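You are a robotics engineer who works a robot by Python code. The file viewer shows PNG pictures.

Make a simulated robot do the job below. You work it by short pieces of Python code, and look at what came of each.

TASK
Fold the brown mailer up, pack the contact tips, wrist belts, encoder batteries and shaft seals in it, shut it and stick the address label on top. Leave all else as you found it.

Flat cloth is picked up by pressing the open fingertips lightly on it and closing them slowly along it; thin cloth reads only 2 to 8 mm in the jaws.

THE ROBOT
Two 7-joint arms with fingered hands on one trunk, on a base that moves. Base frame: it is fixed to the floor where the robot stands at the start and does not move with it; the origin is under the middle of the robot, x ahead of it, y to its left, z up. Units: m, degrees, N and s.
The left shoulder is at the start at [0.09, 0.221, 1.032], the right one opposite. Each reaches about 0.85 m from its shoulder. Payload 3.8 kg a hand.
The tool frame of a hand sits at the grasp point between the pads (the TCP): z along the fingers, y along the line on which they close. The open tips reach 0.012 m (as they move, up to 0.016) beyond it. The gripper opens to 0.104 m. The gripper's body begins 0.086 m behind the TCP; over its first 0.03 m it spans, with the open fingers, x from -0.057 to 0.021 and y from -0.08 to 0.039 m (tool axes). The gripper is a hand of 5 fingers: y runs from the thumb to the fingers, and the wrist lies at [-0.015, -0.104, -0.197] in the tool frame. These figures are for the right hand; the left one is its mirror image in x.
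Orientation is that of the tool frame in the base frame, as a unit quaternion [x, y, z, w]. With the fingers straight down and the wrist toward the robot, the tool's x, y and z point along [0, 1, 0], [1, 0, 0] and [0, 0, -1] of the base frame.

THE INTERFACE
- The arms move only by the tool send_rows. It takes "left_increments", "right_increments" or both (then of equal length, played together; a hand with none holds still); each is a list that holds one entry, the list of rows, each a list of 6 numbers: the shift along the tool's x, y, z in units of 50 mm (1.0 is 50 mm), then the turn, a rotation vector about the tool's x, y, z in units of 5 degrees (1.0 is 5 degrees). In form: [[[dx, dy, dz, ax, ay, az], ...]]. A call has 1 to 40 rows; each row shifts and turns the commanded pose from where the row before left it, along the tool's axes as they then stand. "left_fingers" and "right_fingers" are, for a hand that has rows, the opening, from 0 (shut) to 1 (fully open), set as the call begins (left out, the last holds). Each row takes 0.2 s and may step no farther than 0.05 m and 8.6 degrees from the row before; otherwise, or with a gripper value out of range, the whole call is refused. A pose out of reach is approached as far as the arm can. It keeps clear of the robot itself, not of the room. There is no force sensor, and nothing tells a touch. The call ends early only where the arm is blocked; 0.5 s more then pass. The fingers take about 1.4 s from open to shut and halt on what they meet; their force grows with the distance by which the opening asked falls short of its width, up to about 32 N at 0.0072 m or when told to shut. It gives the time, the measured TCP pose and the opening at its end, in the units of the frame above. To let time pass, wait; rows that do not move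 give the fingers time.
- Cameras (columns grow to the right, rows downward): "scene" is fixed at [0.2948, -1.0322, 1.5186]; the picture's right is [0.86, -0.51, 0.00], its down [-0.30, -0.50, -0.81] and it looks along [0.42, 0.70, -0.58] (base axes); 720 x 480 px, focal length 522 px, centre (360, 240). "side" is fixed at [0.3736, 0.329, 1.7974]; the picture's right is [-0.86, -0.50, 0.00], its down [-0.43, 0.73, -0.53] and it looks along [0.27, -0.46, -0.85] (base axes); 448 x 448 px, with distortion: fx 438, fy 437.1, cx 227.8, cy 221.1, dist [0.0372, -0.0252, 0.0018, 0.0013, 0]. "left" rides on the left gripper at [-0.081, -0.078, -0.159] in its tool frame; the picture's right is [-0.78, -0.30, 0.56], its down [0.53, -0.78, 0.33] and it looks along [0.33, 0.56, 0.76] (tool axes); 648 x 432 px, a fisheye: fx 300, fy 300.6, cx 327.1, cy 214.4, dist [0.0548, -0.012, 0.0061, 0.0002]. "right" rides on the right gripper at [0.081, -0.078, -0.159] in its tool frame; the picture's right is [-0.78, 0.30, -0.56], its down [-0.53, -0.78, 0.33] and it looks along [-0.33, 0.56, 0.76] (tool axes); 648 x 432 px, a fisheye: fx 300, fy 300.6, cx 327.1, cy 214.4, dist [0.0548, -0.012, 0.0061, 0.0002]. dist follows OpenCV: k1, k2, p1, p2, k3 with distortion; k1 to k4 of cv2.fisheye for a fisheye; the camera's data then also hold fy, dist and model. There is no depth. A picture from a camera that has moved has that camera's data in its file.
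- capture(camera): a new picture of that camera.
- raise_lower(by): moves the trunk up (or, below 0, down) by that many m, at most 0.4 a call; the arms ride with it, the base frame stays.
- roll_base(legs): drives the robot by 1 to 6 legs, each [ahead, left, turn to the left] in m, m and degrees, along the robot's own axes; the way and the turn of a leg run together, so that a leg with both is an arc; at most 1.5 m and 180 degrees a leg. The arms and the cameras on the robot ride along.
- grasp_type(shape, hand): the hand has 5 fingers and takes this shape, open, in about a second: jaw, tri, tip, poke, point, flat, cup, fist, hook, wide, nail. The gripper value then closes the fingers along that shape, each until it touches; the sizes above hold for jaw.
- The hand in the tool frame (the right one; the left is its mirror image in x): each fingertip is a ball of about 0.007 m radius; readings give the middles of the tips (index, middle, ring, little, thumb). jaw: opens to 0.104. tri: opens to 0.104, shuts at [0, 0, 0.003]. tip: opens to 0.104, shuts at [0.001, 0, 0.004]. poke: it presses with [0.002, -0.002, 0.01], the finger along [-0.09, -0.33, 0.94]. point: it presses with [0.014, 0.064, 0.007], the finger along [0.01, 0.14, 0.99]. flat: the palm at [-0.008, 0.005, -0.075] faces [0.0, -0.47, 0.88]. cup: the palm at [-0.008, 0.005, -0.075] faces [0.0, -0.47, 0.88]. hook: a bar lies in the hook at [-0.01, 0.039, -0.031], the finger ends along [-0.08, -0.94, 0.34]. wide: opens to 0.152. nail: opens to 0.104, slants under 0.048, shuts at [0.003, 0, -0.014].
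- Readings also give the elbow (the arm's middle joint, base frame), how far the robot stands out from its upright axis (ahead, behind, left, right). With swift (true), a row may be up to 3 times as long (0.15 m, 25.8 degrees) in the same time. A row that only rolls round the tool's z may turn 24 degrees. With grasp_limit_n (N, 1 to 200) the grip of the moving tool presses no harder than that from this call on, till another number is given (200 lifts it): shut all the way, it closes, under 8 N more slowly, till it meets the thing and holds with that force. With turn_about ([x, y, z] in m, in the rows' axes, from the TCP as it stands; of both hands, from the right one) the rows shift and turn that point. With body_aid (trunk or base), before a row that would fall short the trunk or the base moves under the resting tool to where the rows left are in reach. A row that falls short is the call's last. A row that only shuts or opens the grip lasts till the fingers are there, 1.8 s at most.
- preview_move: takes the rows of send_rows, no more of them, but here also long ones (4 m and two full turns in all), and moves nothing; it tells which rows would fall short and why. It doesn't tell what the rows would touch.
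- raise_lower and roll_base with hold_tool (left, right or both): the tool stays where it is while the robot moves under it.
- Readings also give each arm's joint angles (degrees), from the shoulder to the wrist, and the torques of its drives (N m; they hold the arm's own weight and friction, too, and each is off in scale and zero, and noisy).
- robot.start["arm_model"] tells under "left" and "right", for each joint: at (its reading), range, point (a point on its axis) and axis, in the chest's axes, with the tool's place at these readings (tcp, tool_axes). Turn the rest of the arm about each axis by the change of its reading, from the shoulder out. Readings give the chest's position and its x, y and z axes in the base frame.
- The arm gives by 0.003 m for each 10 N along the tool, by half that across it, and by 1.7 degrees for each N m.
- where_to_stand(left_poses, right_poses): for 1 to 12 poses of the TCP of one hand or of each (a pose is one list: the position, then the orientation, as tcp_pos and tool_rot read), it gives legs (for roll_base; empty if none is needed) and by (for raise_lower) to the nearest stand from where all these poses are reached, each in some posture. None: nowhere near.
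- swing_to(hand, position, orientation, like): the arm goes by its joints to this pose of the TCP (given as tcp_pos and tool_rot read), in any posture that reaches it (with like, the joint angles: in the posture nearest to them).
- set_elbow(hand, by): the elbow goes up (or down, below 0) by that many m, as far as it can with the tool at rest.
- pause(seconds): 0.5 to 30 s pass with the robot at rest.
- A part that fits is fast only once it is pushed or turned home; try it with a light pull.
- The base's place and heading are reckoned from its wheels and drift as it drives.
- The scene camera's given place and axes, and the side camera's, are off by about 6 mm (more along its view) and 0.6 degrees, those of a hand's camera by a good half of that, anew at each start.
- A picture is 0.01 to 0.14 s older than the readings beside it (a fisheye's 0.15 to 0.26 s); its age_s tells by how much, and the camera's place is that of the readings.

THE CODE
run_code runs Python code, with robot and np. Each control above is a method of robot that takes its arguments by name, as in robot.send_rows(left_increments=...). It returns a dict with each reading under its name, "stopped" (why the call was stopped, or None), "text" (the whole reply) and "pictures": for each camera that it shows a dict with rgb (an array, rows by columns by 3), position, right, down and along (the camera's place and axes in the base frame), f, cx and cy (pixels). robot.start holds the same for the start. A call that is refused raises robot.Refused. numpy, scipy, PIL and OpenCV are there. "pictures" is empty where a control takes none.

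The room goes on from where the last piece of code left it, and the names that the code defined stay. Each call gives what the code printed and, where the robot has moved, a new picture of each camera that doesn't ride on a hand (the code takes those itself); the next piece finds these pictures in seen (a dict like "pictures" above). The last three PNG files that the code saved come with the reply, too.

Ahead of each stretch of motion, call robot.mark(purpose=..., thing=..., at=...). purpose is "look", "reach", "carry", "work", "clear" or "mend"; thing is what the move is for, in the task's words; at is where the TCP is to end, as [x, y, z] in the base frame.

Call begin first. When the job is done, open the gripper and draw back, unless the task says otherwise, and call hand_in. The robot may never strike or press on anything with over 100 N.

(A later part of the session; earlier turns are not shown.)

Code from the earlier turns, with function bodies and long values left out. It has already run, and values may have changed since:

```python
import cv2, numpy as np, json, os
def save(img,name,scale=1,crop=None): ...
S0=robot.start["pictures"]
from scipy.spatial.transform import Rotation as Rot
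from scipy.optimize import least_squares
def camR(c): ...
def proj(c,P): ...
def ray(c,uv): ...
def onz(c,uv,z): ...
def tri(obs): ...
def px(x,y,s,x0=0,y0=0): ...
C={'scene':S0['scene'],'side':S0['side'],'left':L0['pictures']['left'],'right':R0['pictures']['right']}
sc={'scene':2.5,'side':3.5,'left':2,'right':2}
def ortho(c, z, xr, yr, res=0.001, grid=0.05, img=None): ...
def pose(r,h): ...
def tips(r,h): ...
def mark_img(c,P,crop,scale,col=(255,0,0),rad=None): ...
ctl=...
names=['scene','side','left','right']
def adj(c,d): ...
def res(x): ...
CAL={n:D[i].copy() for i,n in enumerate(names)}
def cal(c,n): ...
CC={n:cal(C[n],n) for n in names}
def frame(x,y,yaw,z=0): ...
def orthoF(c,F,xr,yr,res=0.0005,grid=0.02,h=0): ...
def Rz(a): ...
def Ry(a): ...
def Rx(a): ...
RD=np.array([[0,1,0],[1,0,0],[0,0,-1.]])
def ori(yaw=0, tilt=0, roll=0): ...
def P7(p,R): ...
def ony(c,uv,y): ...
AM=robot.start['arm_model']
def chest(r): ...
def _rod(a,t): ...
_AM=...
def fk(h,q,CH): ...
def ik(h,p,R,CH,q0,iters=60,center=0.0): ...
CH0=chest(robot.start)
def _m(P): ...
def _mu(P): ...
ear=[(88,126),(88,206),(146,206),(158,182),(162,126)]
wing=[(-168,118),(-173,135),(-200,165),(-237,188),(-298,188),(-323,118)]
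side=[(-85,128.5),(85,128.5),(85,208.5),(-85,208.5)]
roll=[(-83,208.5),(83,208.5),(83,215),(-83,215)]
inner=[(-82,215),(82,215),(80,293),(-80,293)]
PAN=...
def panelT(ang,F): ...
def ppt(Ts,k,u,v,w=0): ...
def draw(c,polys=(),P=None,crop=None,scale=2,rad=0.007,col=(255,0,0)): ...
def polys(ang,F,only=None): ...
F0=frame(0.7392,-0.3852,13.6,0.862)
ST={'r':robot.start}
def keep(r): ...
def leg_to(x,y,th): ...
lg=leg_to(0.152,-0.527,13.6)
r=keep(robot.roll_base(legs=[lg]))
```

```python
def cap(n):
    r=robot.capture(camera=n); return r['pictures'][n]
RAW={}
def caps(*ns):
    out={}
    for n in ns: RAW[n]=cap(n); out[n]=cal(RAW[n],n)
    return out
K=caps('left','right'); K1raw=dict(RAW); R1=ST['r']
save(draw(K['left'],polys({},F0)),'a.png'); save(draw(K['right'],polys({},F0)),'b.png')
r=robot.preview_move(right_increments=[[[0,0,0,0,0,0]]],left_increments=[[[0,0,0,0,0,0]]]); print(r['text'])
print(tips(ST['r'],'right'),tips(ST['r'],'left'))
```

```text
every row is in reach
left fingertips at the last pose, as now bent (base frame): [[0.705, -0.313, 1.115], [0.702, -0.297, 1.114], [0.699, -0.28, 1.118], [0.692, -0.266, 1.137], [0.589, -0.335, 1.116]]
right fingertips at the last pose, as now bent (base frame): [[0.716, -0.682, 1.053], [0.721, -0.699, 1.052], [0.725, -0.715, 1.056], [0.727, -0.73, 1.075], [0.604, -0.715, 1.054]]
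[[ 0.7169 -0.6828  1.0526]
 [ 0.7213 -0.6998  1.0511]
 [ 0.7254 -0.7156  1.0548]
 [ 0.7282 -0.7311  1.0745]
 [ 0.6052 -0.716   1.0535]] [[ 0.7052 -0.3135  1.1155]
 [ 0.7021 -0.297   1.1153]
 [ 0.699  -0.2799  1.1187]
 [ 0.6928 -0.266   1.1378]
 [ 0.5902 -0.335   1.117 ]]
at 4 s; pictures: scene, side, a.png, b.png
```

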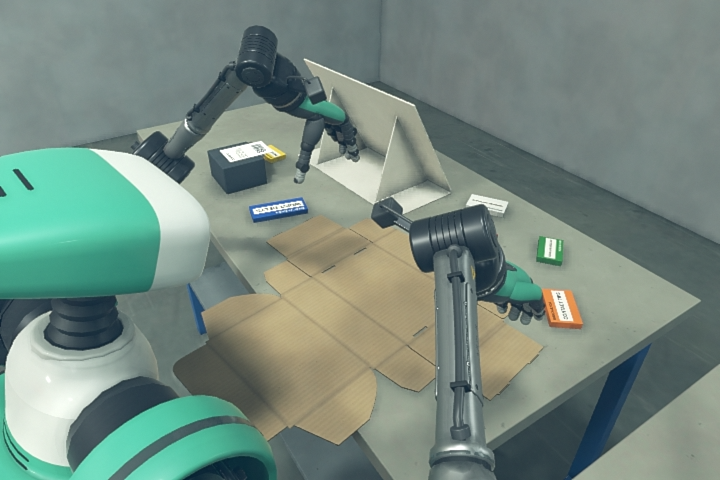

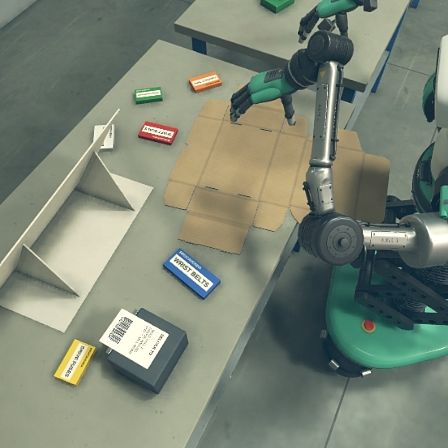

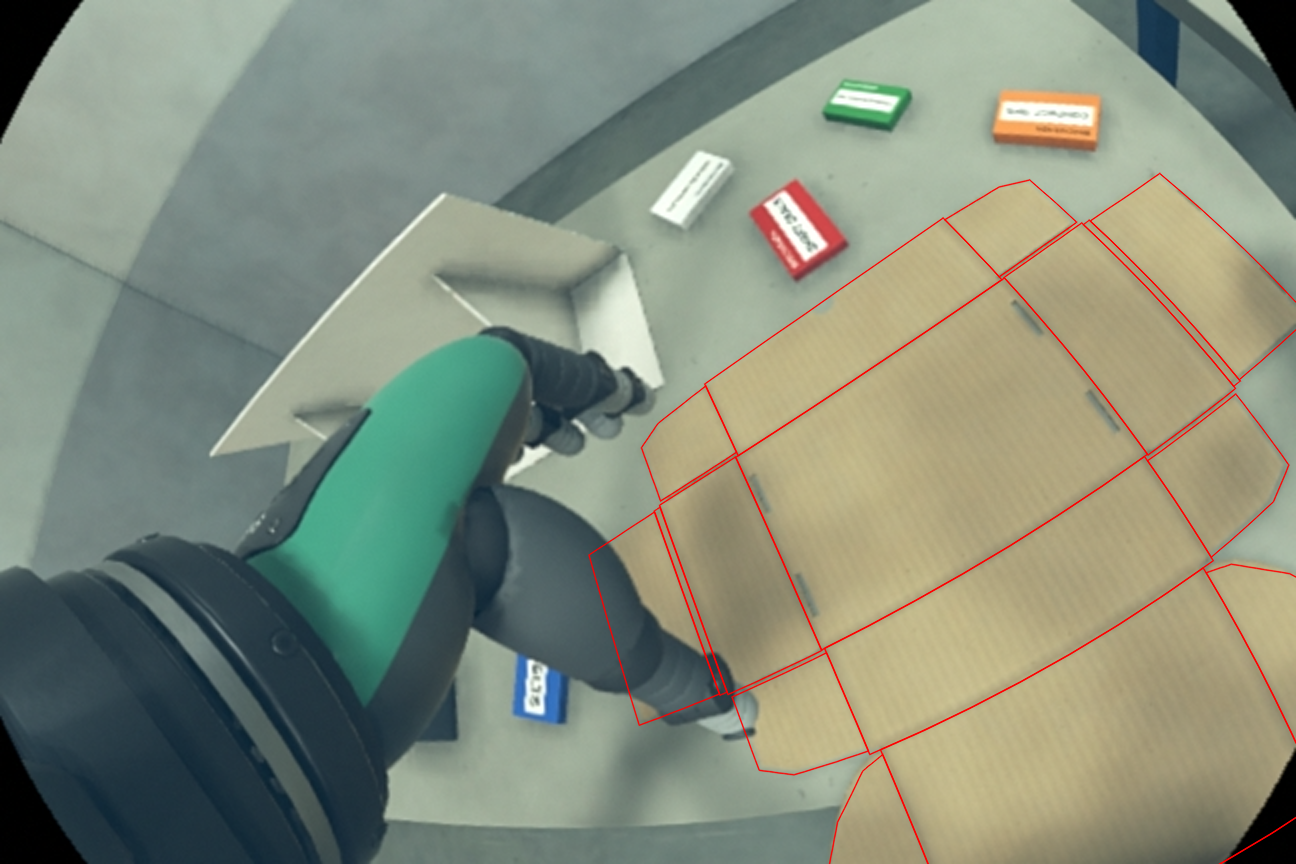

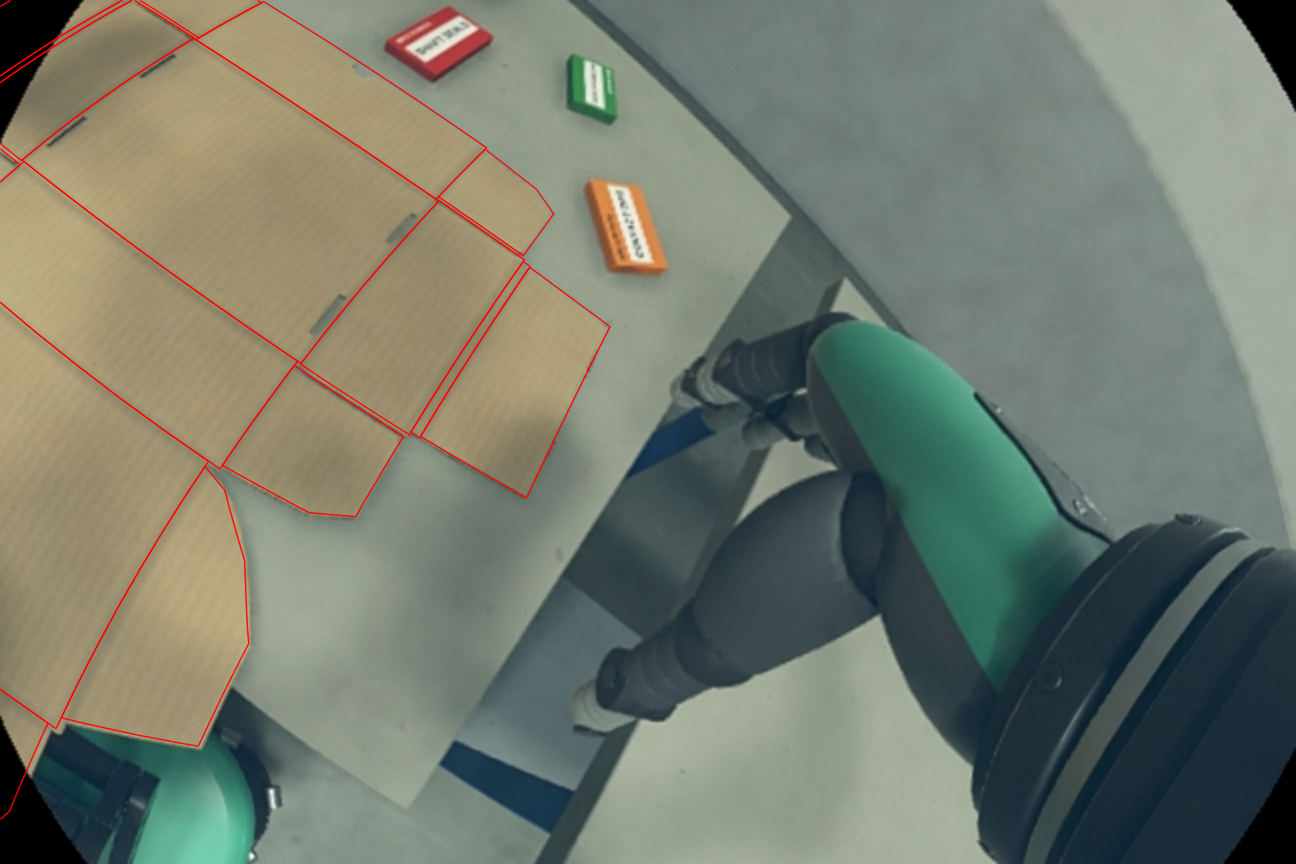

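```python
robot.mark(purpose='reach',thing='brown mailer',at=[0.662,-0.702,1.056])
try:
    r=keep(robot.grasp_type(shape='nail',hand='both'))
except robot.Refused as e:
    print(e)
    r=keep(robot.grasp_type(shape='nail',hand='right')); r=keep(robot.grasp_type(shape='nail',hand='left'))
print(r['text'])
K=caps('left','right','scene','side')
TT=np.vstack([tips(r,'left'),tips(r,'right')])
save(np.hstack([draw(K['left'],P=TT[:5],crop=(200,120,420,400),scale=3),draw(K['right'],P=TT[5:],crop=(250,120,470,400),scale=3)]),'a.png')
save(np.hstack([draw(K['scene'],P=TT,crop=(270,70,390,200),scale=6),draw(K['side'],P=TT,crop=(210,10,330,140),scale=6)]),'b.png')
```

```text
no such shape or hand
clock: 5.4
left_tcp_pos: [0.6478, -0.3206, 1.1194]
left_tool_rot: [0.62, 0.785, 0.0, 0.0]
left_finger_gap: 0.1031
left_shape: nail
left_fingertips: [[-0.0005, 0.0583, 0.0025], [0.0091, -0.0027, -0.0452], [0.0258, -0.0076, -0.0515], [0.0372, -0.0082, -0.0554], [-0.0001, -0.059, 0.0016]]
left_joint angles: [115.5, 28.5, -51.1, 96.4, 66.1, -115.2, 54.0]
left_joint torques: [15.01, 0.19, 4.06, -1.64, -0.75, 0.38, -0.01]
left_elbow: [0.4098, -0.1282, 1.0917]
right_tcp_pos: [0.6611, -0.702, 1.0577]
right_tool_rot: [0.62, 0.785, 0.0, 0.0]
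right_finger_gap: 0.1038
right_shape: nail
right_fingertips: [[0.0017, 0.0579, 0.0024], [-0.0093, -0.004, -0.0468], [-0.0254, -0.0068, -0.0552], [-0.0373, -0.009, -0.0605], [-0.0005, -0.0605, 0.0023]]
right_joint angles: [21.1, 114.0, 28.0, 121.6, 104.2, -74.2, 41.8]
right_joint torques: [6.06, 8.46, 7.28, -3.28, -0.31, 0.62, 0.13]
right_elbow: [0.3622, -0.985, 1.1677]
trunk travel left (down, up): [-0.125, 0.331]
robot x, y, heading: [0.1486, -0.5401, 13.3]
stands out: [0.605, 0.325, 0.418, 0.561]
chest position: [0.1968, -0.527, 1.044]
chest axes: [[0.9332, 0.2222, -0.2825], [-0.2316, 0.9728, 0.0001], [0.2748, 0.0654, 0.9593]]
at 5 s; pictures: scene, side, a.png, b.png
```

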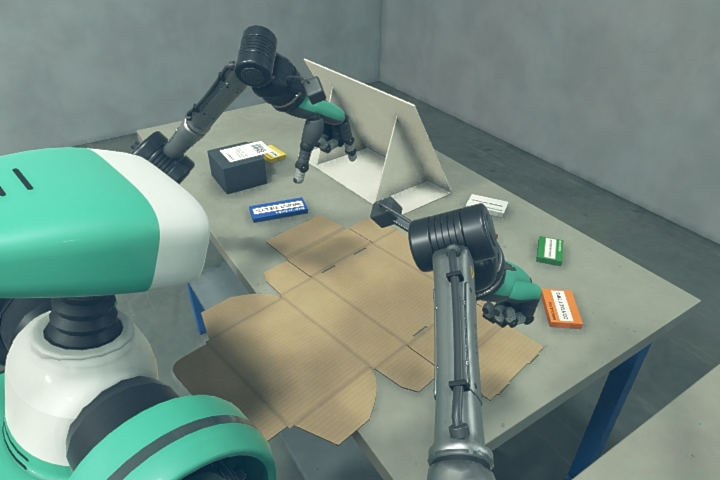

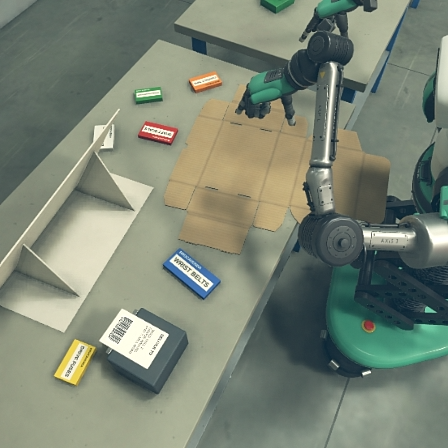

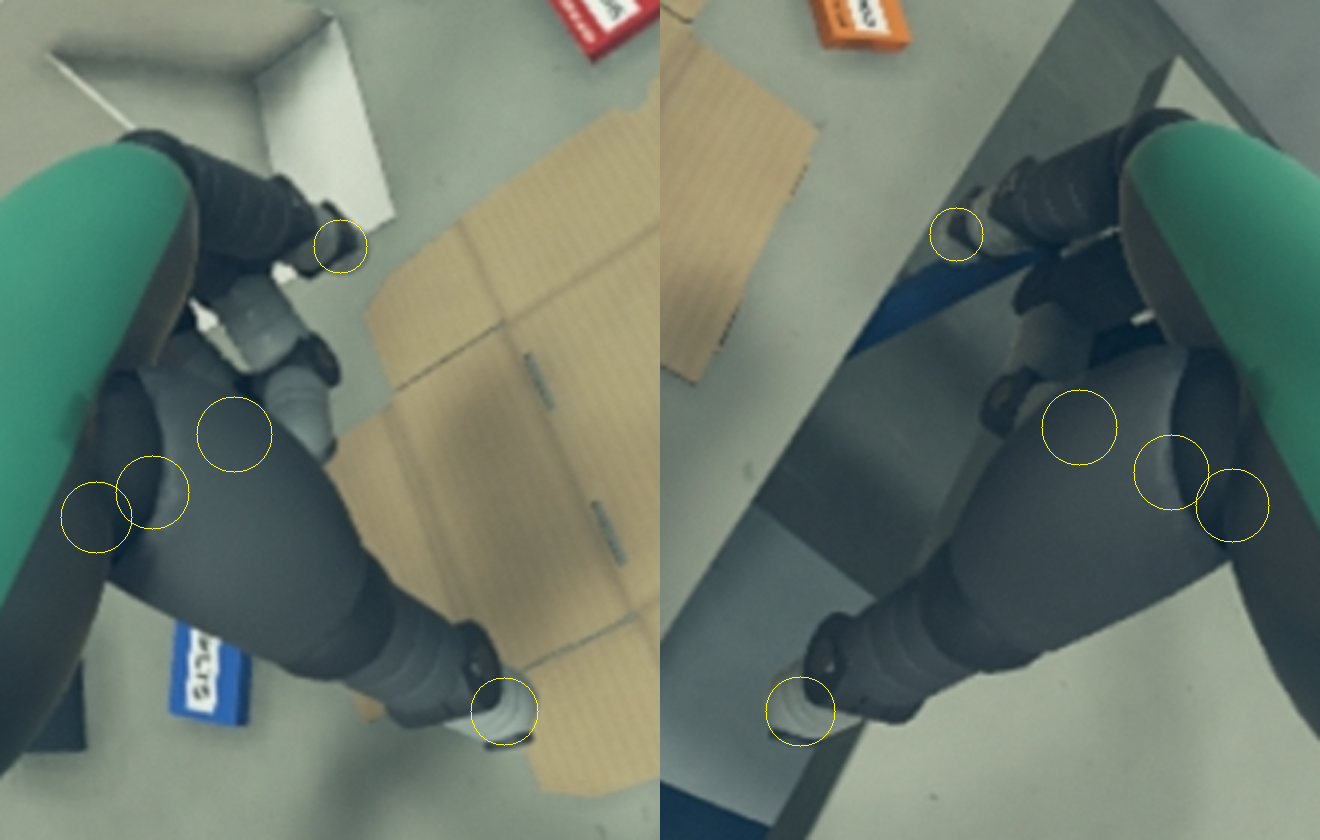

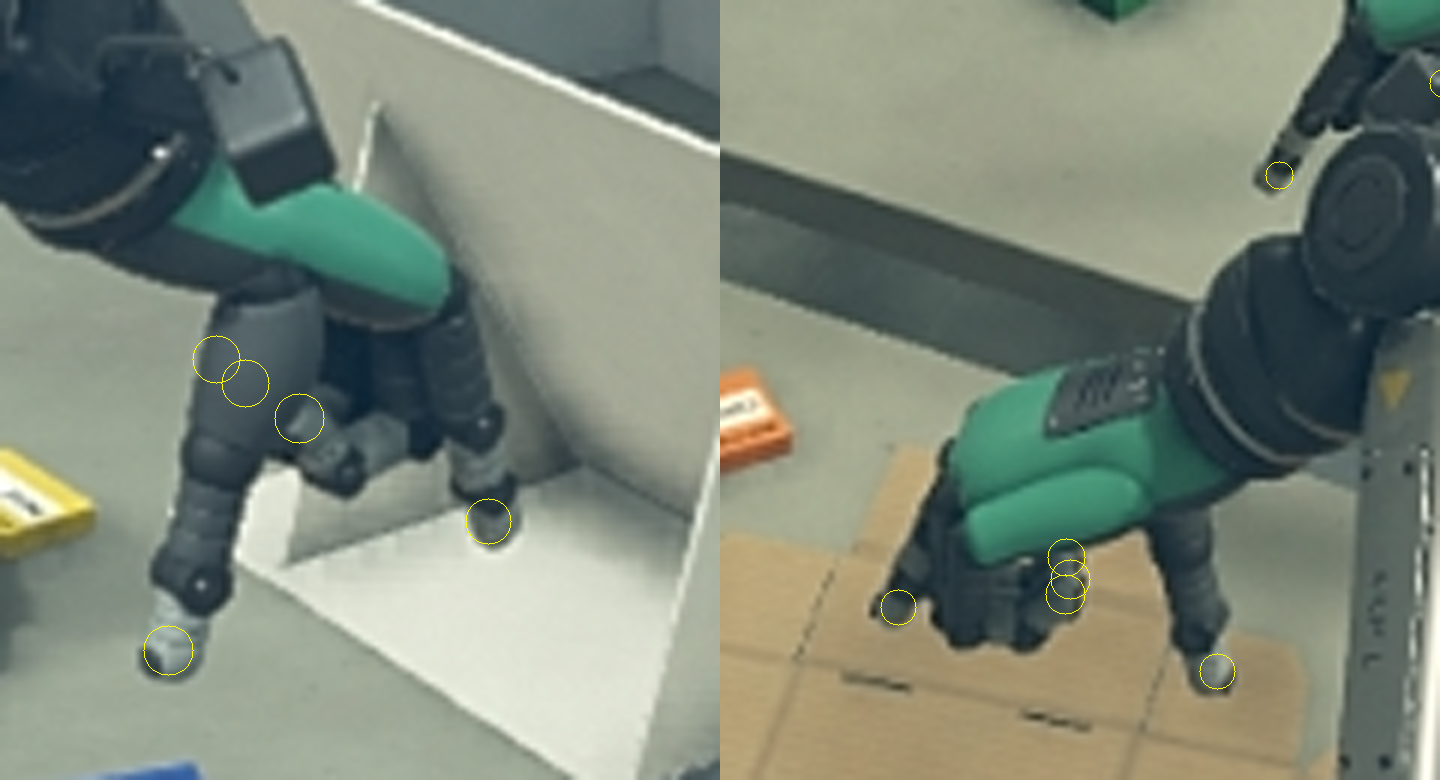

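```python
from scipy.interpolate import PchipInterpolator, CubicSpline
from scipy.spatial.transform import Slerp, RotationSpline
FB=F0.copy(); YAW=13.6
def B(u,v,w): return (FB@np.array([u/1000,v/1000,w/1000,1]))[:3]
def toB(p): return ((np.atleast_2d(p)-FB[:3,3])@FB[:3,:3]*1000).squeeze().round(1)
def O(yaw=0,tilt=0,roll=0): return ori(YAW+yaw,tilt,roll)
CMD={}
for h in('left','right'):
    CMD[h]=((pose(R1,h)[0]+pose(ST['r'],h)[0])/2,ori(13.37))
def dense(start,wps,smooth=True):
    ps=[start[0]]+[np.array(w[0],float) for w in wps]; Rs=[start[1]]+[w[1] for w in wps]
    keepi=[0]; s=[0.]
    for i in range(1,len(ps)):
        j=keepi[-1]; d=max(np.linalg.norm(ps[i]-ps[j]),0.3*np.linalg.norm(Rot.from_matrix(Rs[i]@Rs[j].T).as_rotvec()))
        if d>1e-6: keepi.append(i); s.append(s[-1]+d)
    ps=np.array([ps[i] for i in keepi]); Rs=Rot.from_matrix([Rs[i] for i in keepi]); s=np.array(s)
    if len(s)==1: return (lambda t:(ps[0],Rs[0].as_matrix())),0.
    fp=PchipInterpolator(s,ps) if smooth else (lambda x:np.array([np.interp(x,s,ps[:,k]) for k in range(3)]))
    fr=Slerp(s,Rs)
    return (lambda t:(fp(min(max(t,0),1)*s[-1]),fr(min(max(t,0),1)*s[-1]).as_matrix())),s[-1]
def ease(n,ramp=2):
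    w=np.array([min(1,(i+1)/(ramp+1),(n-i)/(ramp+1)) for i in range(n)]); return np.cumsum(w)/w.sum()
def path(h,wps,step=0.036,n=None,ramp=2,smooth=True,start=None):
    f,L=dense(start or CMD[h],wps,smooth)
    if n is None:
        n=1
        while L*np.diff(np.r_[0,ease(n,ramp)]).max()>step: n+=1
    return [f(t) for t in ease(n,ramp)]
def to_rows(start,poses):
    rows=[]; p,R=start
    for p2,R2 in poses:
        rows.append([float(x) for x in np.r_[R.T@(p2-p)/0.05,np.degrees(Rot.from_matrix(R.T@R2).as_rotvec())/5]]); p,R=p2,R2
    return rows
def mkargs(L,R):
    n=max(len(L or []),len(R or [])); a={}
    for h,P in(('left',L),('right',R)):
        if P: a[h+'_increments']=[to_rows(CMD[h],list(P)+[P[-1]]*(n-len(P)))]
    return a
def pv(L=None,R=None):
    r=robot.preview_move(**mkargs(L,R)); print(r['text'].split('\n')[0] if 'every' in r['text'] else r['text']); return r
def rep(r=None):
    r=r or ST['r']
    for h in('left','right'):
        p,R=pose(r,h); T_=tips(r,h)
        print(h,'tcpB',toB(p),'err',((p-CMD[h][0])@FB[:3,:3]*1000).round(1),'rot',np.degrees(Rot.from_matrix(R@CMD[h][1].T).as_rotvec()@FB[:3,:3]).round(1),'gap',r[h+'_finger_gap'],'idx',toB(T_[0]),'thb',toB(T_[4]))
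        print('    q',r[h+'_joint angles'],'tau',r[h+'_joint torques'],'elb',toB(r[h+'_elbow']),'tips',(np.array(r[h+'_fingertips'])[[0,4]]*1000).round(1).tolist())
def go(L=None,R=None,lf=None,rf=None,show=True,**kw):
    if lf is not None and not L: L=[CMD['left']]
    if rf is not None and not R: R=[CMD['right']]
    a=mkargs(L,R)
    if lf is not None: a['left_fingers']=float(lf)
    if rf is not None: a['right_fingers']=float(rf)
    r=keep(robot.send_rows(**a,**kw))
    for h,P in(('left',L),('right',R)):
        if P: CMD[h]=(np.array(P[-1][0]),P[-1][1]) if not r['stopped'] else pose(r,h)
    extra=[l for l in r['text'].split('\n') if not l.startswith(('left_','right_','clock','trunk travel','robot x','stands','chest'))]
    if extra: print(extra)
    if show: rep(r)
    return r
def simq(h,P,q0=None,CH=None,every=3):
    q=q0 if q0 is not None else ST['r'][h+'_joint angles']; CH=chest(ST['r']) if CH is None else CH
    for i,(p,R) in enumerate(P):
        q,ep,er,pts=ik(h,p,R,CH,q,center=0.03)
        if i%every==0 or i==len(P)-1: print(h[0],i,np.round(q),'err %.1f %.1f'%(ep*1000,er),'elb',toB(pts[3]))
    return q
print(toB(CMD['left'][0]),toB(CMD['right'][0]),toB(ST['r']['chest position']))
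PR=path('right',[(B(120,-90,75),O(0,-8)),(B(148,-65,25),O(0,-12))])
PL=path('left',[(B(5,84,80),O(-40)),(B(15,84,25),O(-45))],n=len(PR))
print(len(PR)); simq('right',PR); simq('left',PL); pv(PL,PR);
```

```text
[-73.8  84.  257. ] [-150.  -289.7  194.6] [-560.5  -10.3  182. ]
14
r 0 [ 17. 117.  30. 120. 105. -72.  42.] err 0.0 0.0 elb [-500.1 -485.7  315.8]
r 3 [-10. 133.  47. 104. 105. -66.  46.] err 0.0 0.0 elb [-411.8 -431.6  354.5]
r 6 [-34. 145.  64.  84.  99. -69.  46.] err 0.0 0.0 elb [-318.6 -376.6  323.3]
r 9 [-56. 146.  85.  72.  81. -73.  49.] err 66.3 9.5 elb [-276.7 -371.2  247.3]
r 12 [-65. 146.  86.  79.  76. -61.  49.] err 72.9 13.5 elb [-267.7 -371.2  207.7]
r 13 [-65. 146.  85.  79.  77. -60.  50.] err 78.1 14.2 elb [-267.7 -371.2  207. ]
l 0 [ 120.   32.  -59.   96.   72. -109.   55.] err 0.0 0.0 elb [-272.2  344.5  248.7]
l 3 [122.  39. -70.  97.  79. -92.  45.] err 0.0 0.0 elb [-287.3  371.1  245.3]
l 6 [116.  42. -73.  97.  81. -80.  30.] err 0.0 0.0 elb [-288.6  383.   217.2]
l 9 [108.  43. -73.  94.  84. -72.  14.] err 0.0 0.0 elb [-287.   386.5  184.7]
l 12 [101.  42. -73.  91.  84. -66.   4.] err 0.0 0.0 elb [-286.2  385.4  156. ]
l 13 [100.  42. -73.  91.  83. -66.   3.] err 0.0 0.0 elb [-286.2  384.9  151.6]
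right hand would fall short: row 8, 9, 10, 11, 12, 13, 14 (row 8: joint 2 at its end (1 is at the shoulder); short by 0.006 m and 0.0 degrees; the last pose is in reach with the trunk moved by -0.05 m; with body_aid the robot looks for a place from which the rows are in reach)
left fingertips at the last pose, as now bent (base frame): [[0.782, -0.331, 0.883], [0.735, -0.291, 0.932], [0.739, -0.275, 0.938], [0.745, -0.264, 0.943], [0.683, -0.27, 0.884]]
right fingertips at the last pose, as now bent (base frame): [[0.952, -0.399, 0.873], [0.906, -0.421, 0.933], [0.908, -0.437, 0.942], [0.911, -0.448, 0.948], [0.84, -0.427, 0.897]]
at 5 s; pictures: scene, side
```

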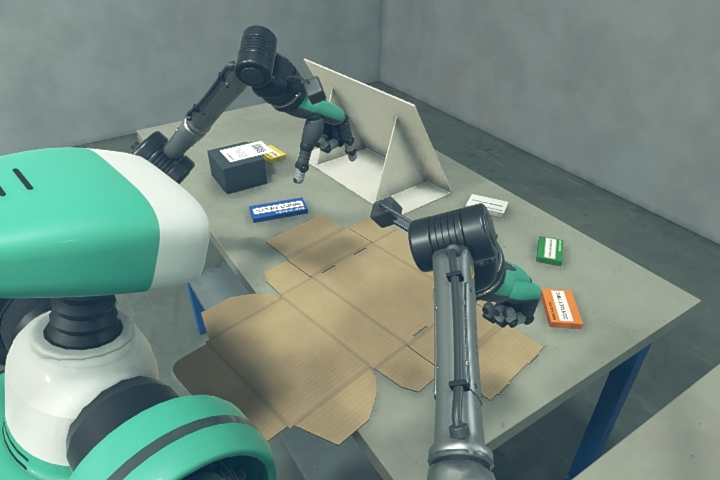

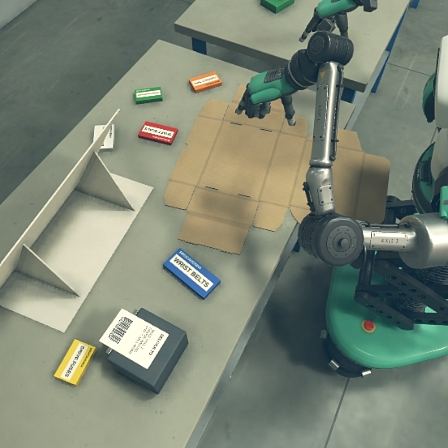

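```python
CH=chest(ST['r'])
pT,RT=B(135,-75,80),O(0,-10)
for seed in ([100,42,-73,70,83,-66,40],[90,30,-55,70,70,-66,40],[80,20,-35,70,50,-80,20]):
    q,ep,er,pts=ik('right',pT,RT,CH,seed); print(q.round(),ep,er,toB(pts[3]))
    q2=simq('right',path('right',[(B(148,-65,10),O(0,-12))],start=(pT,RT)),q0=q,every=10)
qT,_,_,_=ik('right',pT,RT,CH,[100,42,-73,70,83,-66,40])
q0=np.array(ST['r']['right_joint angles'])
for t in np.linspace(0,1,9):
    p,R,pts,ax=fk('right',q0+(qT-q0)*t,CH); print(round(t,2),toB(p),toB(pts[3]),R[:,2].round(2))
```

```text
[116.  -0. -81.  25.  74. -78.  25.] 0.0001425506997873521 0.017785151299753797 [-236.1 -201.2  223.6]
r 0 [114.  -8. -79.  11.  73. -74.  19.] err 0.5 0.1 elb [-240.9 -162.5  212.1]
r 1 [111. -13. -79.   3.  73. -71.  16.] err 8.7 0.4 elb [-245.5 -140.5  198.4]
[113.  -1. -68.  25.  61. -81.  24.] 8.181979291665224e-05 0.012014384163099027 [-235.  -198.4  215.3]
r 0 [112.  -8. -67.  11.  61. -75.  19.] err 0.5 0.1 elb [-240.9 -162.5  212.1]
r 1 [111. -13. -68.   3.  62. -71.  16.] err 8.6 0.5 elb [-245.6 -141.5  202.4]
[109.  -4. -46.  25.  39. -84.  21.] 8.542379846429525e-05 0.012343248381506761 [-234.4 -190.2  202.9]
r 0 [111. -10. -46.  11.  40. -77.  18.] err 0.5 0.1 elb [-240.9 -162.4  212.1]
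r 1 [110. -13. -47.   3.  41. -71.  16.] err 8.4 0.6 elb [-245.2 -145.4  209.2]
0.0 [-150.  -288.8  194.8] [-509.  -492.7  304.1] [-0. -0. -1.]
0.12 [-112.2 -377.6  202.2] [-512.9 -518.1  233.2] [ 0.02  0.29 -0.96]
0.25 [ -72.8 -431.7  160.9] [-487.4 -522.7  164.7] [ 0.    0.51 -0.86]
0.38 [ -21.6 -427.5   96.6] [-437.1 -505.9  112.6] [-0.08  0.65 -0.75]
0.5 [  33.5 -366.6   39. ] [-373.  -469.1   86.8] [-0.21  0.69 -0.69]
0.62 [  77.5 -273.1    5. ] [-309.  -415.5   91. ] [-0.34  0.63 -0.7 ]
0.75 [ 104.2 -179.9   -2.2] [-259.  -349.4  121.9] [-0.41  0.46 -0.78]
0.88 [ 120.8 -111.9   19.2] [-233.1 -276.1  170.4] [-0.36  0.23 -0.9 ]
1.0 [134.9 -75.   80. ] [-236.1 -201.2  223.6] [-0.17 -0.04 -0.98]
at 5 s; pictures: none, as the robot has not moved
```

```python
for pT,RT in [(B(60,-130,170),O(0,-3)),(B(90,-120,150),O(0,-3))]:
  for seed in ([110,30,-73,60,83,-76,40],[100,20,-45,60,50,-80,20]):
    qT,ep,er,pts=ik('right',pT,RT,CH,seed); print(qT.round(),ep,toB(pts[3]))
    print([toB(fk('right',q0+(qT-q0)*t,CH)[0]).round().tolist() for t in np.linspace(0,1,7)])
    q2=simq('right',path('right',[(B(145,-100,10),O(0,-6))],start=(pT,RT)),q0=qT,every=10)
```

```text
[122.  28. -79.  72.  74. -87.  43.] 3.822407108051036e-06 [-264.  -345.3  248.2]
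[[-150.0, -289.0, 195.0], [-125.0, -367.0, 195.0], [-89.0, -390.0, 162.0], [-39.0, -352.0, 130.0], [8.0, -273.0, 119.0], [40.0, -188.0, 132.0], [60.0, -130.0, 170.0]]
r 0 [121.  28. -79.  72.  74. -86.  42.] err 0.0 0.0 elb [-262.1 -343.   245.3]
r 7 [107.  11. -81.  43.  67. -71.  33.] err 0.0 0.0 elb [-231.3 -260.5  179.9]
[ 104.   20.  -48.   72.   48. -101.   35.] 6.345853424172501e-06 [-241.  -311.8  178.2]
[[-150.0, -289.0, 195.0], [-123.0, -378.0, 203.0], [-90.0, -421.0, 171.0], [-40.0, -402.0, 132.0], [13.0, -330.0, 114.0], [50.0, -230.0, 128.0], [60.0, -130.0, 170.0]]
r 0 [105.  21. -52.  72.  51. -99.  36.] err 0.0 0.0 elb [-242.5 -316.1  182.6]
r 7 [102.  10. -68.  43.  55. -75.  31.] err 0.0 0.0 elb [-230.9 -255.1  160.7]
[120.  23. -80.  64.  73. -83.  40.] 3.2277478156713104e-06 [-252.7 -320.4  241.9]
[[-150.0, -289.0, 195.0], [-119.0, -373.0, 194.0], [-76.0, -400.0, 155.0], [-20.0, -358.0, 114.0], [32.0, -270.0, 96.0], [67.0, -180.0, 107.0], [90.0, -120.0, 150.0]]
r 0 [119.  23. -80.  63.  72. -82.  40.] err 0.0 0.0 elb [-250.9 -318.3  237.7]
r 6 [107.  11. -80.  43.  67. -71.  33.] err 0.0 0.0 elb [-231.3 -260.4  179.3]
[104.  16. -50.  64.  47. -96.  32.] 3.3099749122703743e-06 [-236.1 -291.7  179.3]
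[[-150.0, -289.0, 195.0], [-117.0, -385.0, 205.0], [-77.0, -433.0, 168.0], [-21.0, -412.0, 120.0], [38.0, -332.0, 96.0], [78.0, -224.0, 107.0], [90.0, -120.0, 150.0]]
r 0 [105.  17. -53.  63.  49. -94.  33.] err 0.0 0.0 elb [-236.7 -294.1  180.7]
r 6 [101.   9. -64.  43.  52. -76.  30.] err 0.0 0.0 elb [-230.9 -253.2  156.2]
at 5 s; pictures: none, as the robot has not moved
```

```python
def swing(h,p,R,like):
    r=keep(robot.swing_to(hand=h,position=[float(x) for x in p],orientation=[float(x) for x in Rot.from_matrix(R).as_quat()],like=[float(x) for x in like]))
    CMD[h]=(np.array(p),R) if not r['stopped'] else pose(r,h); rep(r); return r
def mk(purpose,thing,p): robot.mark(purpose=purpose,thing=thing,at=[round(float(x),4) for x in p])
mk('reach','brown mailer',B(147,-100,12))
r=swing('right',B(90,-120,150),O(0,-3),[120,23,-80,64,73,-83,40])
PR=path('right',[(B(135,-102,55),O(0,-7)),(B(147,-100,12),O(0,-8))],n=13)
PL=path('left',[(B(5,84,80),O(-40)),(B(15,84,24),O(-45))],n=13)
x=pv(PL,PR)
if 'every' in x['text']:
    r=go(PL,PR,lf=0.6,rf=0.4)
    K=caps('left','right','scene','side')
    TT=np.vstack([tips(r,'left'),tips(r,'right')])
    save(draw(K['left'],polys({},FB),P=TT),'a.png'); save(draw(K['right'],polys({},FB),P=TT),'b.png')
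```

```text
left tcpB [-73.5  84.4 257.3] err [0.3 0.3 0.3] rot [0. 0. 0.] gap 0.104 idx [-14.8  82.6 255.3] thb [-133.8   84.9  254.6]
    q [115.0, 28.6, -51.1, 96.6, 66.0, -115.0, 54.1] tau [15.18, 0.3, 4.3, -1.5, -0.73, 0.46, -0.1] elb [-260.5  330.   233. ] tips [[-1.5, 58.7, 2.0], [0.3, -60.3, 2.7]]
right tcpB [  89.6 -119.5  149.2] err [-0.4  0.5 -0.8] rot [-0.1 -0.  -0.1] gap 0.1041 idx [ 147.3 -117.9  143.8] thb [  29.1 -119.9  150. ]
    q [116.7, 22.2, -74.7, 63.2, 68.0, -85.5, 38.6] tau [16.53, 0.86, 7.85, 1.51, -0.26, 0.67, 0.15] elb [-251.5 -318.9  231.7] tips [[1.7, 57.9, 2.4], [-0.5, -60.5, 2.3]]
every row is in reach
["left joints allow a turn about the tool's z of: [80.0, -160.0]", "right joints allow a turn about the tool's z of: [20.0, -30.0]"]
left tcpB [14.9 83.4 22.4] err [-0.1 -0.6 -1.6] rot [-0.2 -0.1  0.3] gap 0.0618 idx [41.8 57.1 25. ] thb [-12.5 111.6  26.1]
    q [88.4, 38.5, -57.5, 91.0, 74.7, -73.5, 1.2] tau [17.1, 2.26, 5.44, 1.14, -0.24, 0.66, 0.0] elb [-285.6  371.3  112. ] tips [[0.2, 37.6, -2.5], [0.8, -39.3, -3.8]]
right tcpB [ 147.6 -100.1   11.6] err [ 0.6 -0.1 -0.4] rot [-0.  -0.2 -0. ] gap 0.0414 idx [177.3 -99.7  20.5] thb [120.8 -99.6  30.4]
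    q [106.9, 7.3, -77.2, 36.1, 66.1, -72.2, 29.1] tau [19.28, 0.75, 5.46, 2.45, -0.17, 0.54, 0.15] elb [-229.4 -243.6  180.7] tips [[0.4, 28.2, -12.9], [0.5, -29.1, -15.0]]
at 13 s; pictures: scene, side, a.png, b.png
```

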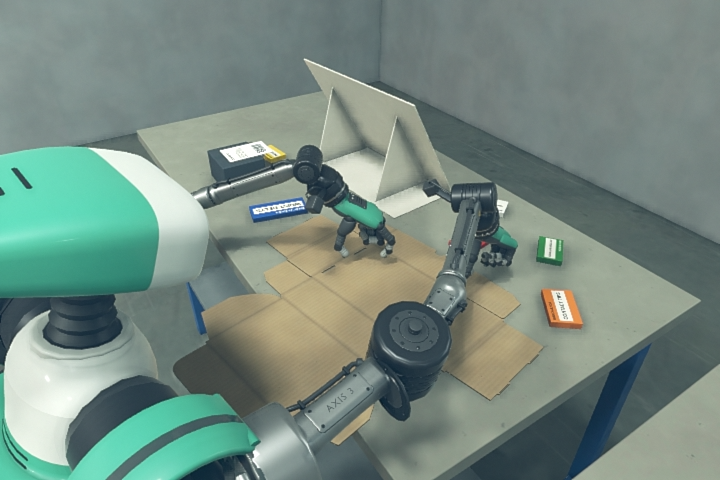

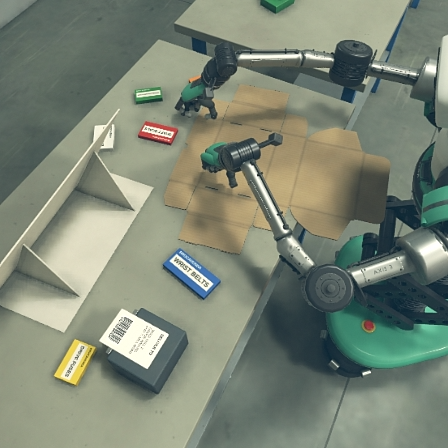

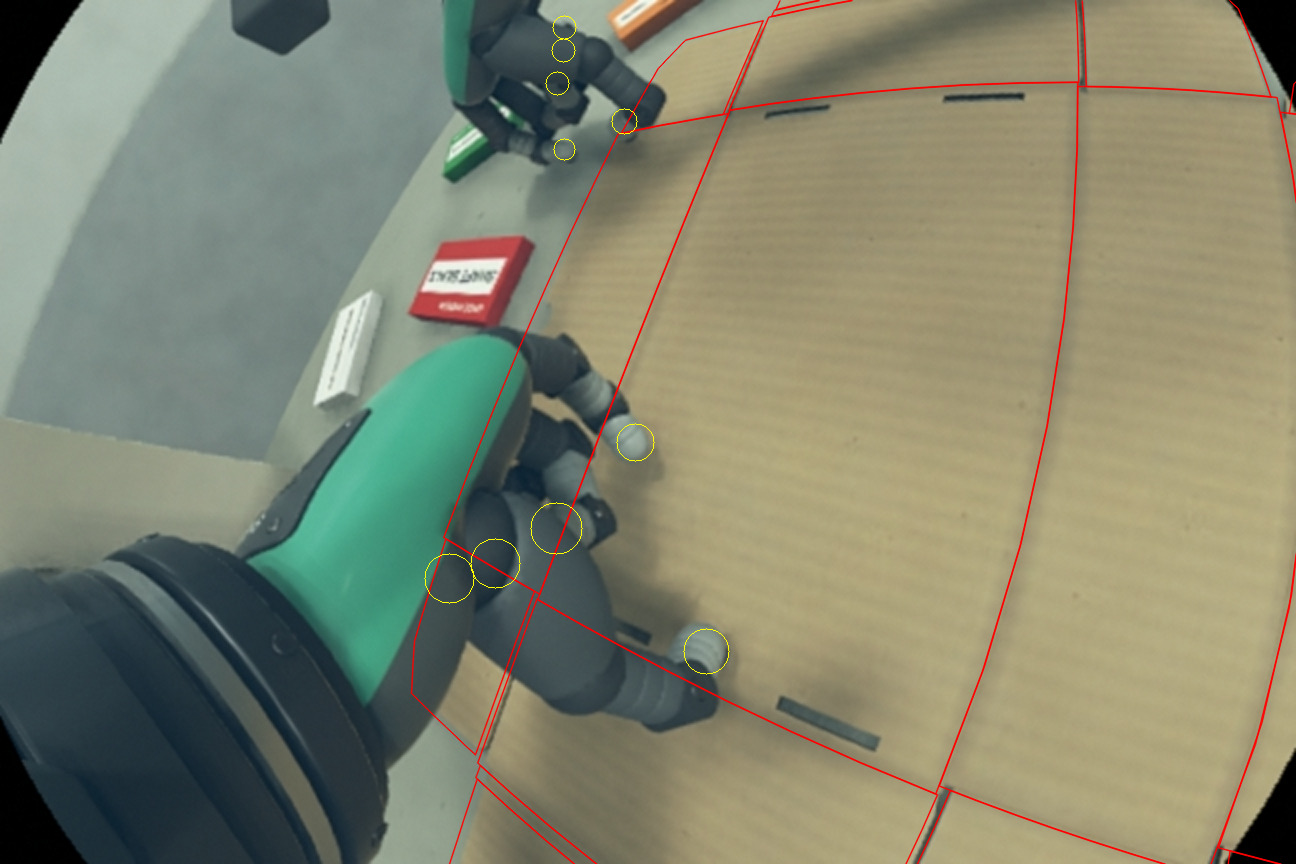

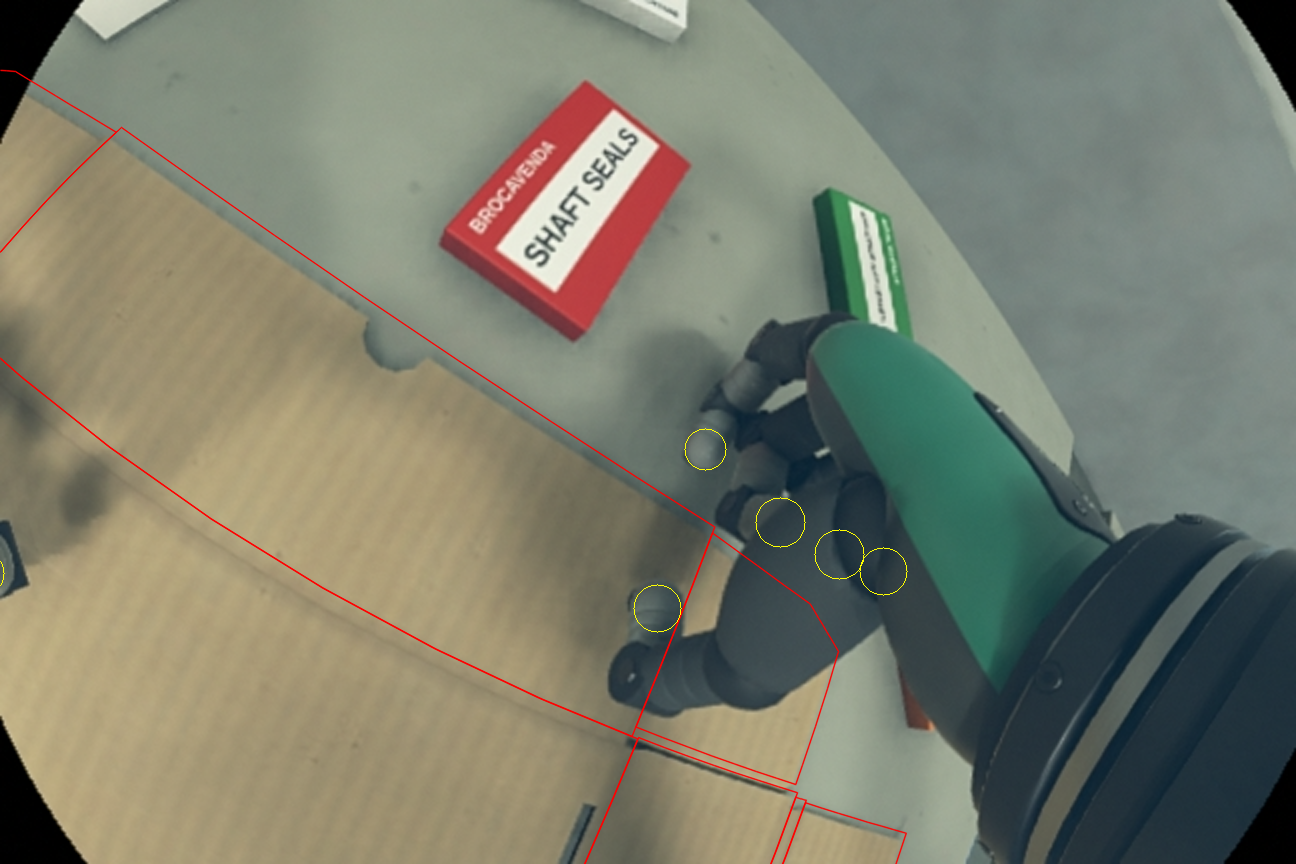

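```python
K2raw=dict(RAW); R2=ST['r']
IM=[('scene',C['scene'],0),('side',C['side'],0),('left',C['left'],0),('right',C['right'],0),('left',K1raw['left'],1),('right',K1raw['right'],1),('left',K2raw['left'],1),('right',K2raw['right'],1)]
def brown(rgb):
    f=rgb.astype(np.float32)+8; return (f[...,0]-f[...,2])/(f[...,0]+f[...,2])
from scipy.ndimage import map_coordinates
# outline segments (flat coords) with outward normals; each gets its own offset parameter shared by the mirrored side
segs=[]
def addseg(a,b,key):
    for s in(1,-1):
        A=np.array([a[0],a[1]*s],float); Bq=np.array([b[0],b[1]*s],float); d=(Bq-A)/np.linalg.norm(Bq-A); n=np.array([d[1],-d[0]])*s
        segs.append((A,Bq,n,key))
addseg((164.5,18),(164.5,122),0); addseg((162,130),(158,179),1); addseg((143,206),(92,206),2); addseg((82,220),(80,289),3)
addseg((22,293),(-22,293),4); addseg((76,293),(66,293),4); addseg((-66,293),(-76,293),4); addseg((-80,289),(-82,220),3); addseg((-92,206),(-143,206),2); addseg((-158,179),(-162,145),1)
addseg((-242,188),(-294,188),5); addseg((-300,182),(-321,124),6); addseg((-335,113),(-378,113),7); addseg((-402.5,88),(-402.5,4),8)
print([ (s[2].round(1).tolist()) for s in segs[:8]])
def drift(c,d):
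    R=Rz(np.degrees(d[2])); o=np.array([0.74,-0.385,0]); c2=dict(c); c2['position']=R@(c['position']-o)+o+[d[0],d[1],0]
    for k in('right','down','along'): c2[k]=R@c[k]
    return c2
def unpack(x):
    return x[:24].reshape(4,6),x[24:27],frame(x[27],x[28],x[29],x[30]),x[31:40],x[40:].reshape(-1,3)
def cams(x):
    D,dr,F,off,pn=unpack(x); out=[]
    for j,(n,c,e) in enumerate(IM):
        c=adj(c,D[names.index(n)]); c['position']=c['position']+pn[j]
        out.append(drift(c,dr) if e else c)
    return out
def W(F,uv): uv=np.atleast_2d(uv); return np.c_[uv/1000,np.zeros(len(uv))]@F[:3,:3].T+F[:3,3]
x=np.r_[np.array([CAL[n] for n in names]).ravel(),0,0,0,0.7392,-0.3852,13.6,0.862,np.zeros(9),np.zeros(3*len(IM))]
def find(x,rng=7):
    D,dr,F,off,pn=unpack(x); obs=[]
    for j,c in enumerate(cams(x)):
        b=cv2.GaussianBlur(brown(c['rgb']),(0,0),0.6); lum=c['rgb'].astype(np.float32).mean(2); H,Wd=b.shape; o=[]
        for si,(A,Bq,n,key) in enumerate(segs):
            for t in np.linspace(0,1,max(2,int(np.linalg.norm(Bq-A)/8))):
                p=A+(Bq-A)*t; ss=np.arange(-rng-3,rng+3.01,0.25); Pw=W(F,p+np.outer(ss+off[key],n)); uv=proj(c,Pw)
                if uv.min()<3 or uv[:,0].max()>Wd-4 or uv[:,1].max()>H-4 or ((Pw[0]-c['position'])@c['along'])<0.03: continue
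                v=map_coordinates(b,[uv[:,1],uv[:,0]],order=1); l=map_coordinates(lum,[uv[:,1],uv[:,0]],order=1)
                hi,lo=v[:6].mean(),v[-6:].mean()
                if hi-lo<0.08 or hi<0.1 or l[-6:].mean()<75 or l[:6].mean()<75 or l.min()<0.75*min(l[0],l[-1]): continue
                k=np.argmax(v<(hi+lo)/2); o.append((si,*uv[k]))
        obs.append(np.array(o))
    return obs
slotobs={4:[((44.5,122),(761,493)),((-44.5,122),(806,595)),((44.5,-122),(1028,317)),((-44.5,-122),(1103,411))],
5:[((44.5,122),(158,67)),((-44.5,122),(67,131)),((44.5,-122),(402,228)),((-44.5,-122),(328,314))],
6:[((-44.5,122),(829,723)),((44.5,-122),(798,111)),((-44.5,-122),(984,97))]}
T2=np.vstack([tips(R2,'left'),tips(R2,'right')])
ctl2=[(names.index(c),p,uv,0) for c,p,uv in ctl]+[(6,T2[4],px(700,649,2),1),(6,T2[0],px(630,440,2),1),(7,T2[9],px(653,607,2),1),(7,T2[5],px(704,446,2),1),(6,T2[5],px(562,151,2),1)]
def res2(x,obs):
    D,dr,F,off,pn=unpack(x); cs=cams(x); r=[]
    for j,c in enumerate(cs):
        o=obs[j]
        if len(o)==0: continue
        si=o[:,0].astype(int); A=np.array([segs[i][0]+segs[i][2]*off[segs[i][3]] for i in si]); N=np.array([segs[i][2] for i in si])
        d=RAYS[j]@camR(c); P=c['position']+d*((F[2,3]-c['position'][2])/d[:,2])[:,None]
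        uvb=((P-F[:3,3])@F[:3,:3])[:,:2]*1000; dist=np.linalg.norm(P-c['position'],axis=1)
        r+=list(((uvb-A)*N).sum(1)/(dist/c['f']*1000*1.2))
    for j,l in slotobs.items():
        for uv,p in l: r+=list((proj(cs[j],W(F,np.array(uv)))[0]-px(*p,2))/0.7)
    for j,p,uv,e in ctl2:
        c=adj(IM[j][1],D[names.index(IM[j][0])]); r+=list((proj(c,p)[0]-uv)/(1.0 if j<2 else 2.0))
    for i in range(4):
        s=1 if i<2 else 0.6
        r+=list(D[i,:3]/(np.array([.005,.005,.009])*s))+list(D[i,3:]/(np.radians(.5)*s))
    r+=list(dr/[.01,.01,.01])+list(off/2)+list(pn.ravel()/0.0006)
    return np.array(r)
for it in range(2):
    obs=find(x); RAYS=[np.array([camR(IM[j][1])@ray(IM[j][1],o[1:]) for o in ob]) for j,ob in enumerate(obs)]
    o=least_squares(res2,x,args=(obs,),loss='soft_l1',x_scale='jac'); x=o.x
    D,dr,F,off,pn=unpack(x); print([len(q) for q in obs],o.cost); print(D[:,:3]*1000,np.degrees(D[:,3:])); print('drift',dr[:2]*1000,np.degrees(dr[2]),'F',x[27:31],'off',off.round(1)); print((pn*1000).round(1).tolist())
xBA=x.copy()
```

```text
[[1.0, -0.0], [1.0, 0.0], [1.0, 0.1], [1.0, -0.1], [0.0, 1.0], [-0.0, -1.0], [1.0, 0.0], [1.0, -0.0]]
[159, 127, 51, 99, 91, 72, 24, 37] 28.824408399853343
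[[ 1.9085 -5.9375  8.1093]
 [-0.1495 -4.473   5.4411]
 [-4.1623 -2.1046 -3.0883]
 [-1.0296  1.9987 -1.0316]] [[-0.2288  0.4169  0.5066]
 [ 0.0271 -0.4667 -0.2886]
 [ 0.2817 -0.2187  0.0231]
 [ 0.2973  0.2684 -0.1202]]
drift [2.1239 2.0575] -0.07709505162228053 F [ 0.7383 -0.3844 13.7939  0.862 ] off [-1.2 -1.  -1.1 -0.9 -1.6 -0.2 -0.7  0.6 -0.9]
[[0.2, -0.1, -0.2], [-0.1, -0.1, 0.0], [0.3, 0.1, -0.0], [-0.5, 0.0, 0.0], [-1.1, -0.1, 0.1], [-0.1, 0.4, 0.1], [0.2, -0.6, 0.1], [0.6, 0.2, -0.2]]
[153, 126, 50, 103, 93, 73, 23, 37] 31.907025567058263
[[ 1.6594 -5.9801  8.2128]
 [-0.2403 -4.66    5.3524]
 [-4.1517 -2.1429 -3.0837]
 [-1.0221  2.104  -0.9237]] [[-0.2316  0.4029  0.5208]
 [ 0.0333 -0.469  -0.2878]
 [ 0.2922 -0.2121  0.036 ]
 [ 0.2755  0.2702 -0.1312]]
drift [2.2203 2.2072] -0.07907501521725264 F [ 0.7385 -0.3843 13.8054  0.8619] off [-1.2 -1.  -1.2 -0.9 -1.7 -0.2 -0.6  0.5 -0.8]
[[0.2, -0.1, -0.2], [-0.1, -0.1, 0.0], [0.3, 0.1, -0.1], [-0.5, 0.0, 0.0], [-1.2, -0.1, 0.1], [-0.1, 0.4, 0.1], [0.2, -0.6, 0.2], [0.6, 0.2, -0.2]]
at 13 s; pictures: none, as the robot has not moved
```

```python
CAL={n:D[i].copy() for i,n in enumerate(names)}; ODO=dr.copy()
def cal(c,n):
    c=adj(c,CAL[n]); return drift(c,-ODO) if n in('scene','side') else c
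FB=frame(0.7363,-0.3865,13.88,0.862); YAW=13.88
K={n:cal(K2raw[n],n) for n in names}
rep()
save(np.hstack([draw(K['left'],P=T2[[5,9]],crop=(215,0,345,100),scale=7),draw(K['scene'],P=T2[[0,4]],crop=(320,200,410,270),scale=10)]),'a.png')
save(draw(K['right'],polys({},FB),P=T2[[5,9]],crop=(280,140,460,380),scale=4),'b.png')
```

```text
left tcpB [18.5 83.9 22.4] err [-0.1 -0.6 -1.6] rot [-0.2 -0.1  0.3] gap 0.0618 idx [45.2 57.5 25. ] thb [ -8.8 112.3  26.1]
    q [88.4, 38.5, -57.5, 91.0, 74.7, -73.5, 1.2] tau [17.1, 2.26, 5.44, 1.14, -0.24, 0.66, 0.0] elb [-280.7  373.2  112. ] tips [[0.2, 37.6, -2.5], [0.8, -39.3, -3.8]]
right tcpB [ 150.2 -100.3   11.6] err [ 0.6 -0.1 -0.4] rot [-0.  -0.2 -0. ] gap 0.0414 idx [ 179.9 -100.    20.5] thb [123.5 -99.6  30.4]
    q [106.9, 7.3, -77.2, 36.1, 66.1, -72.2, 29.1] tau [19.28, 0.75, 5.46, 2.45, -0.17, 0.54, 0.15] elb [-227.5 -241.9  180.7] tips [[0.4, 28.2, -12.9], [0.5, -29.1, -15.0]]
at 13 s; pictures: a.png, b.png
```

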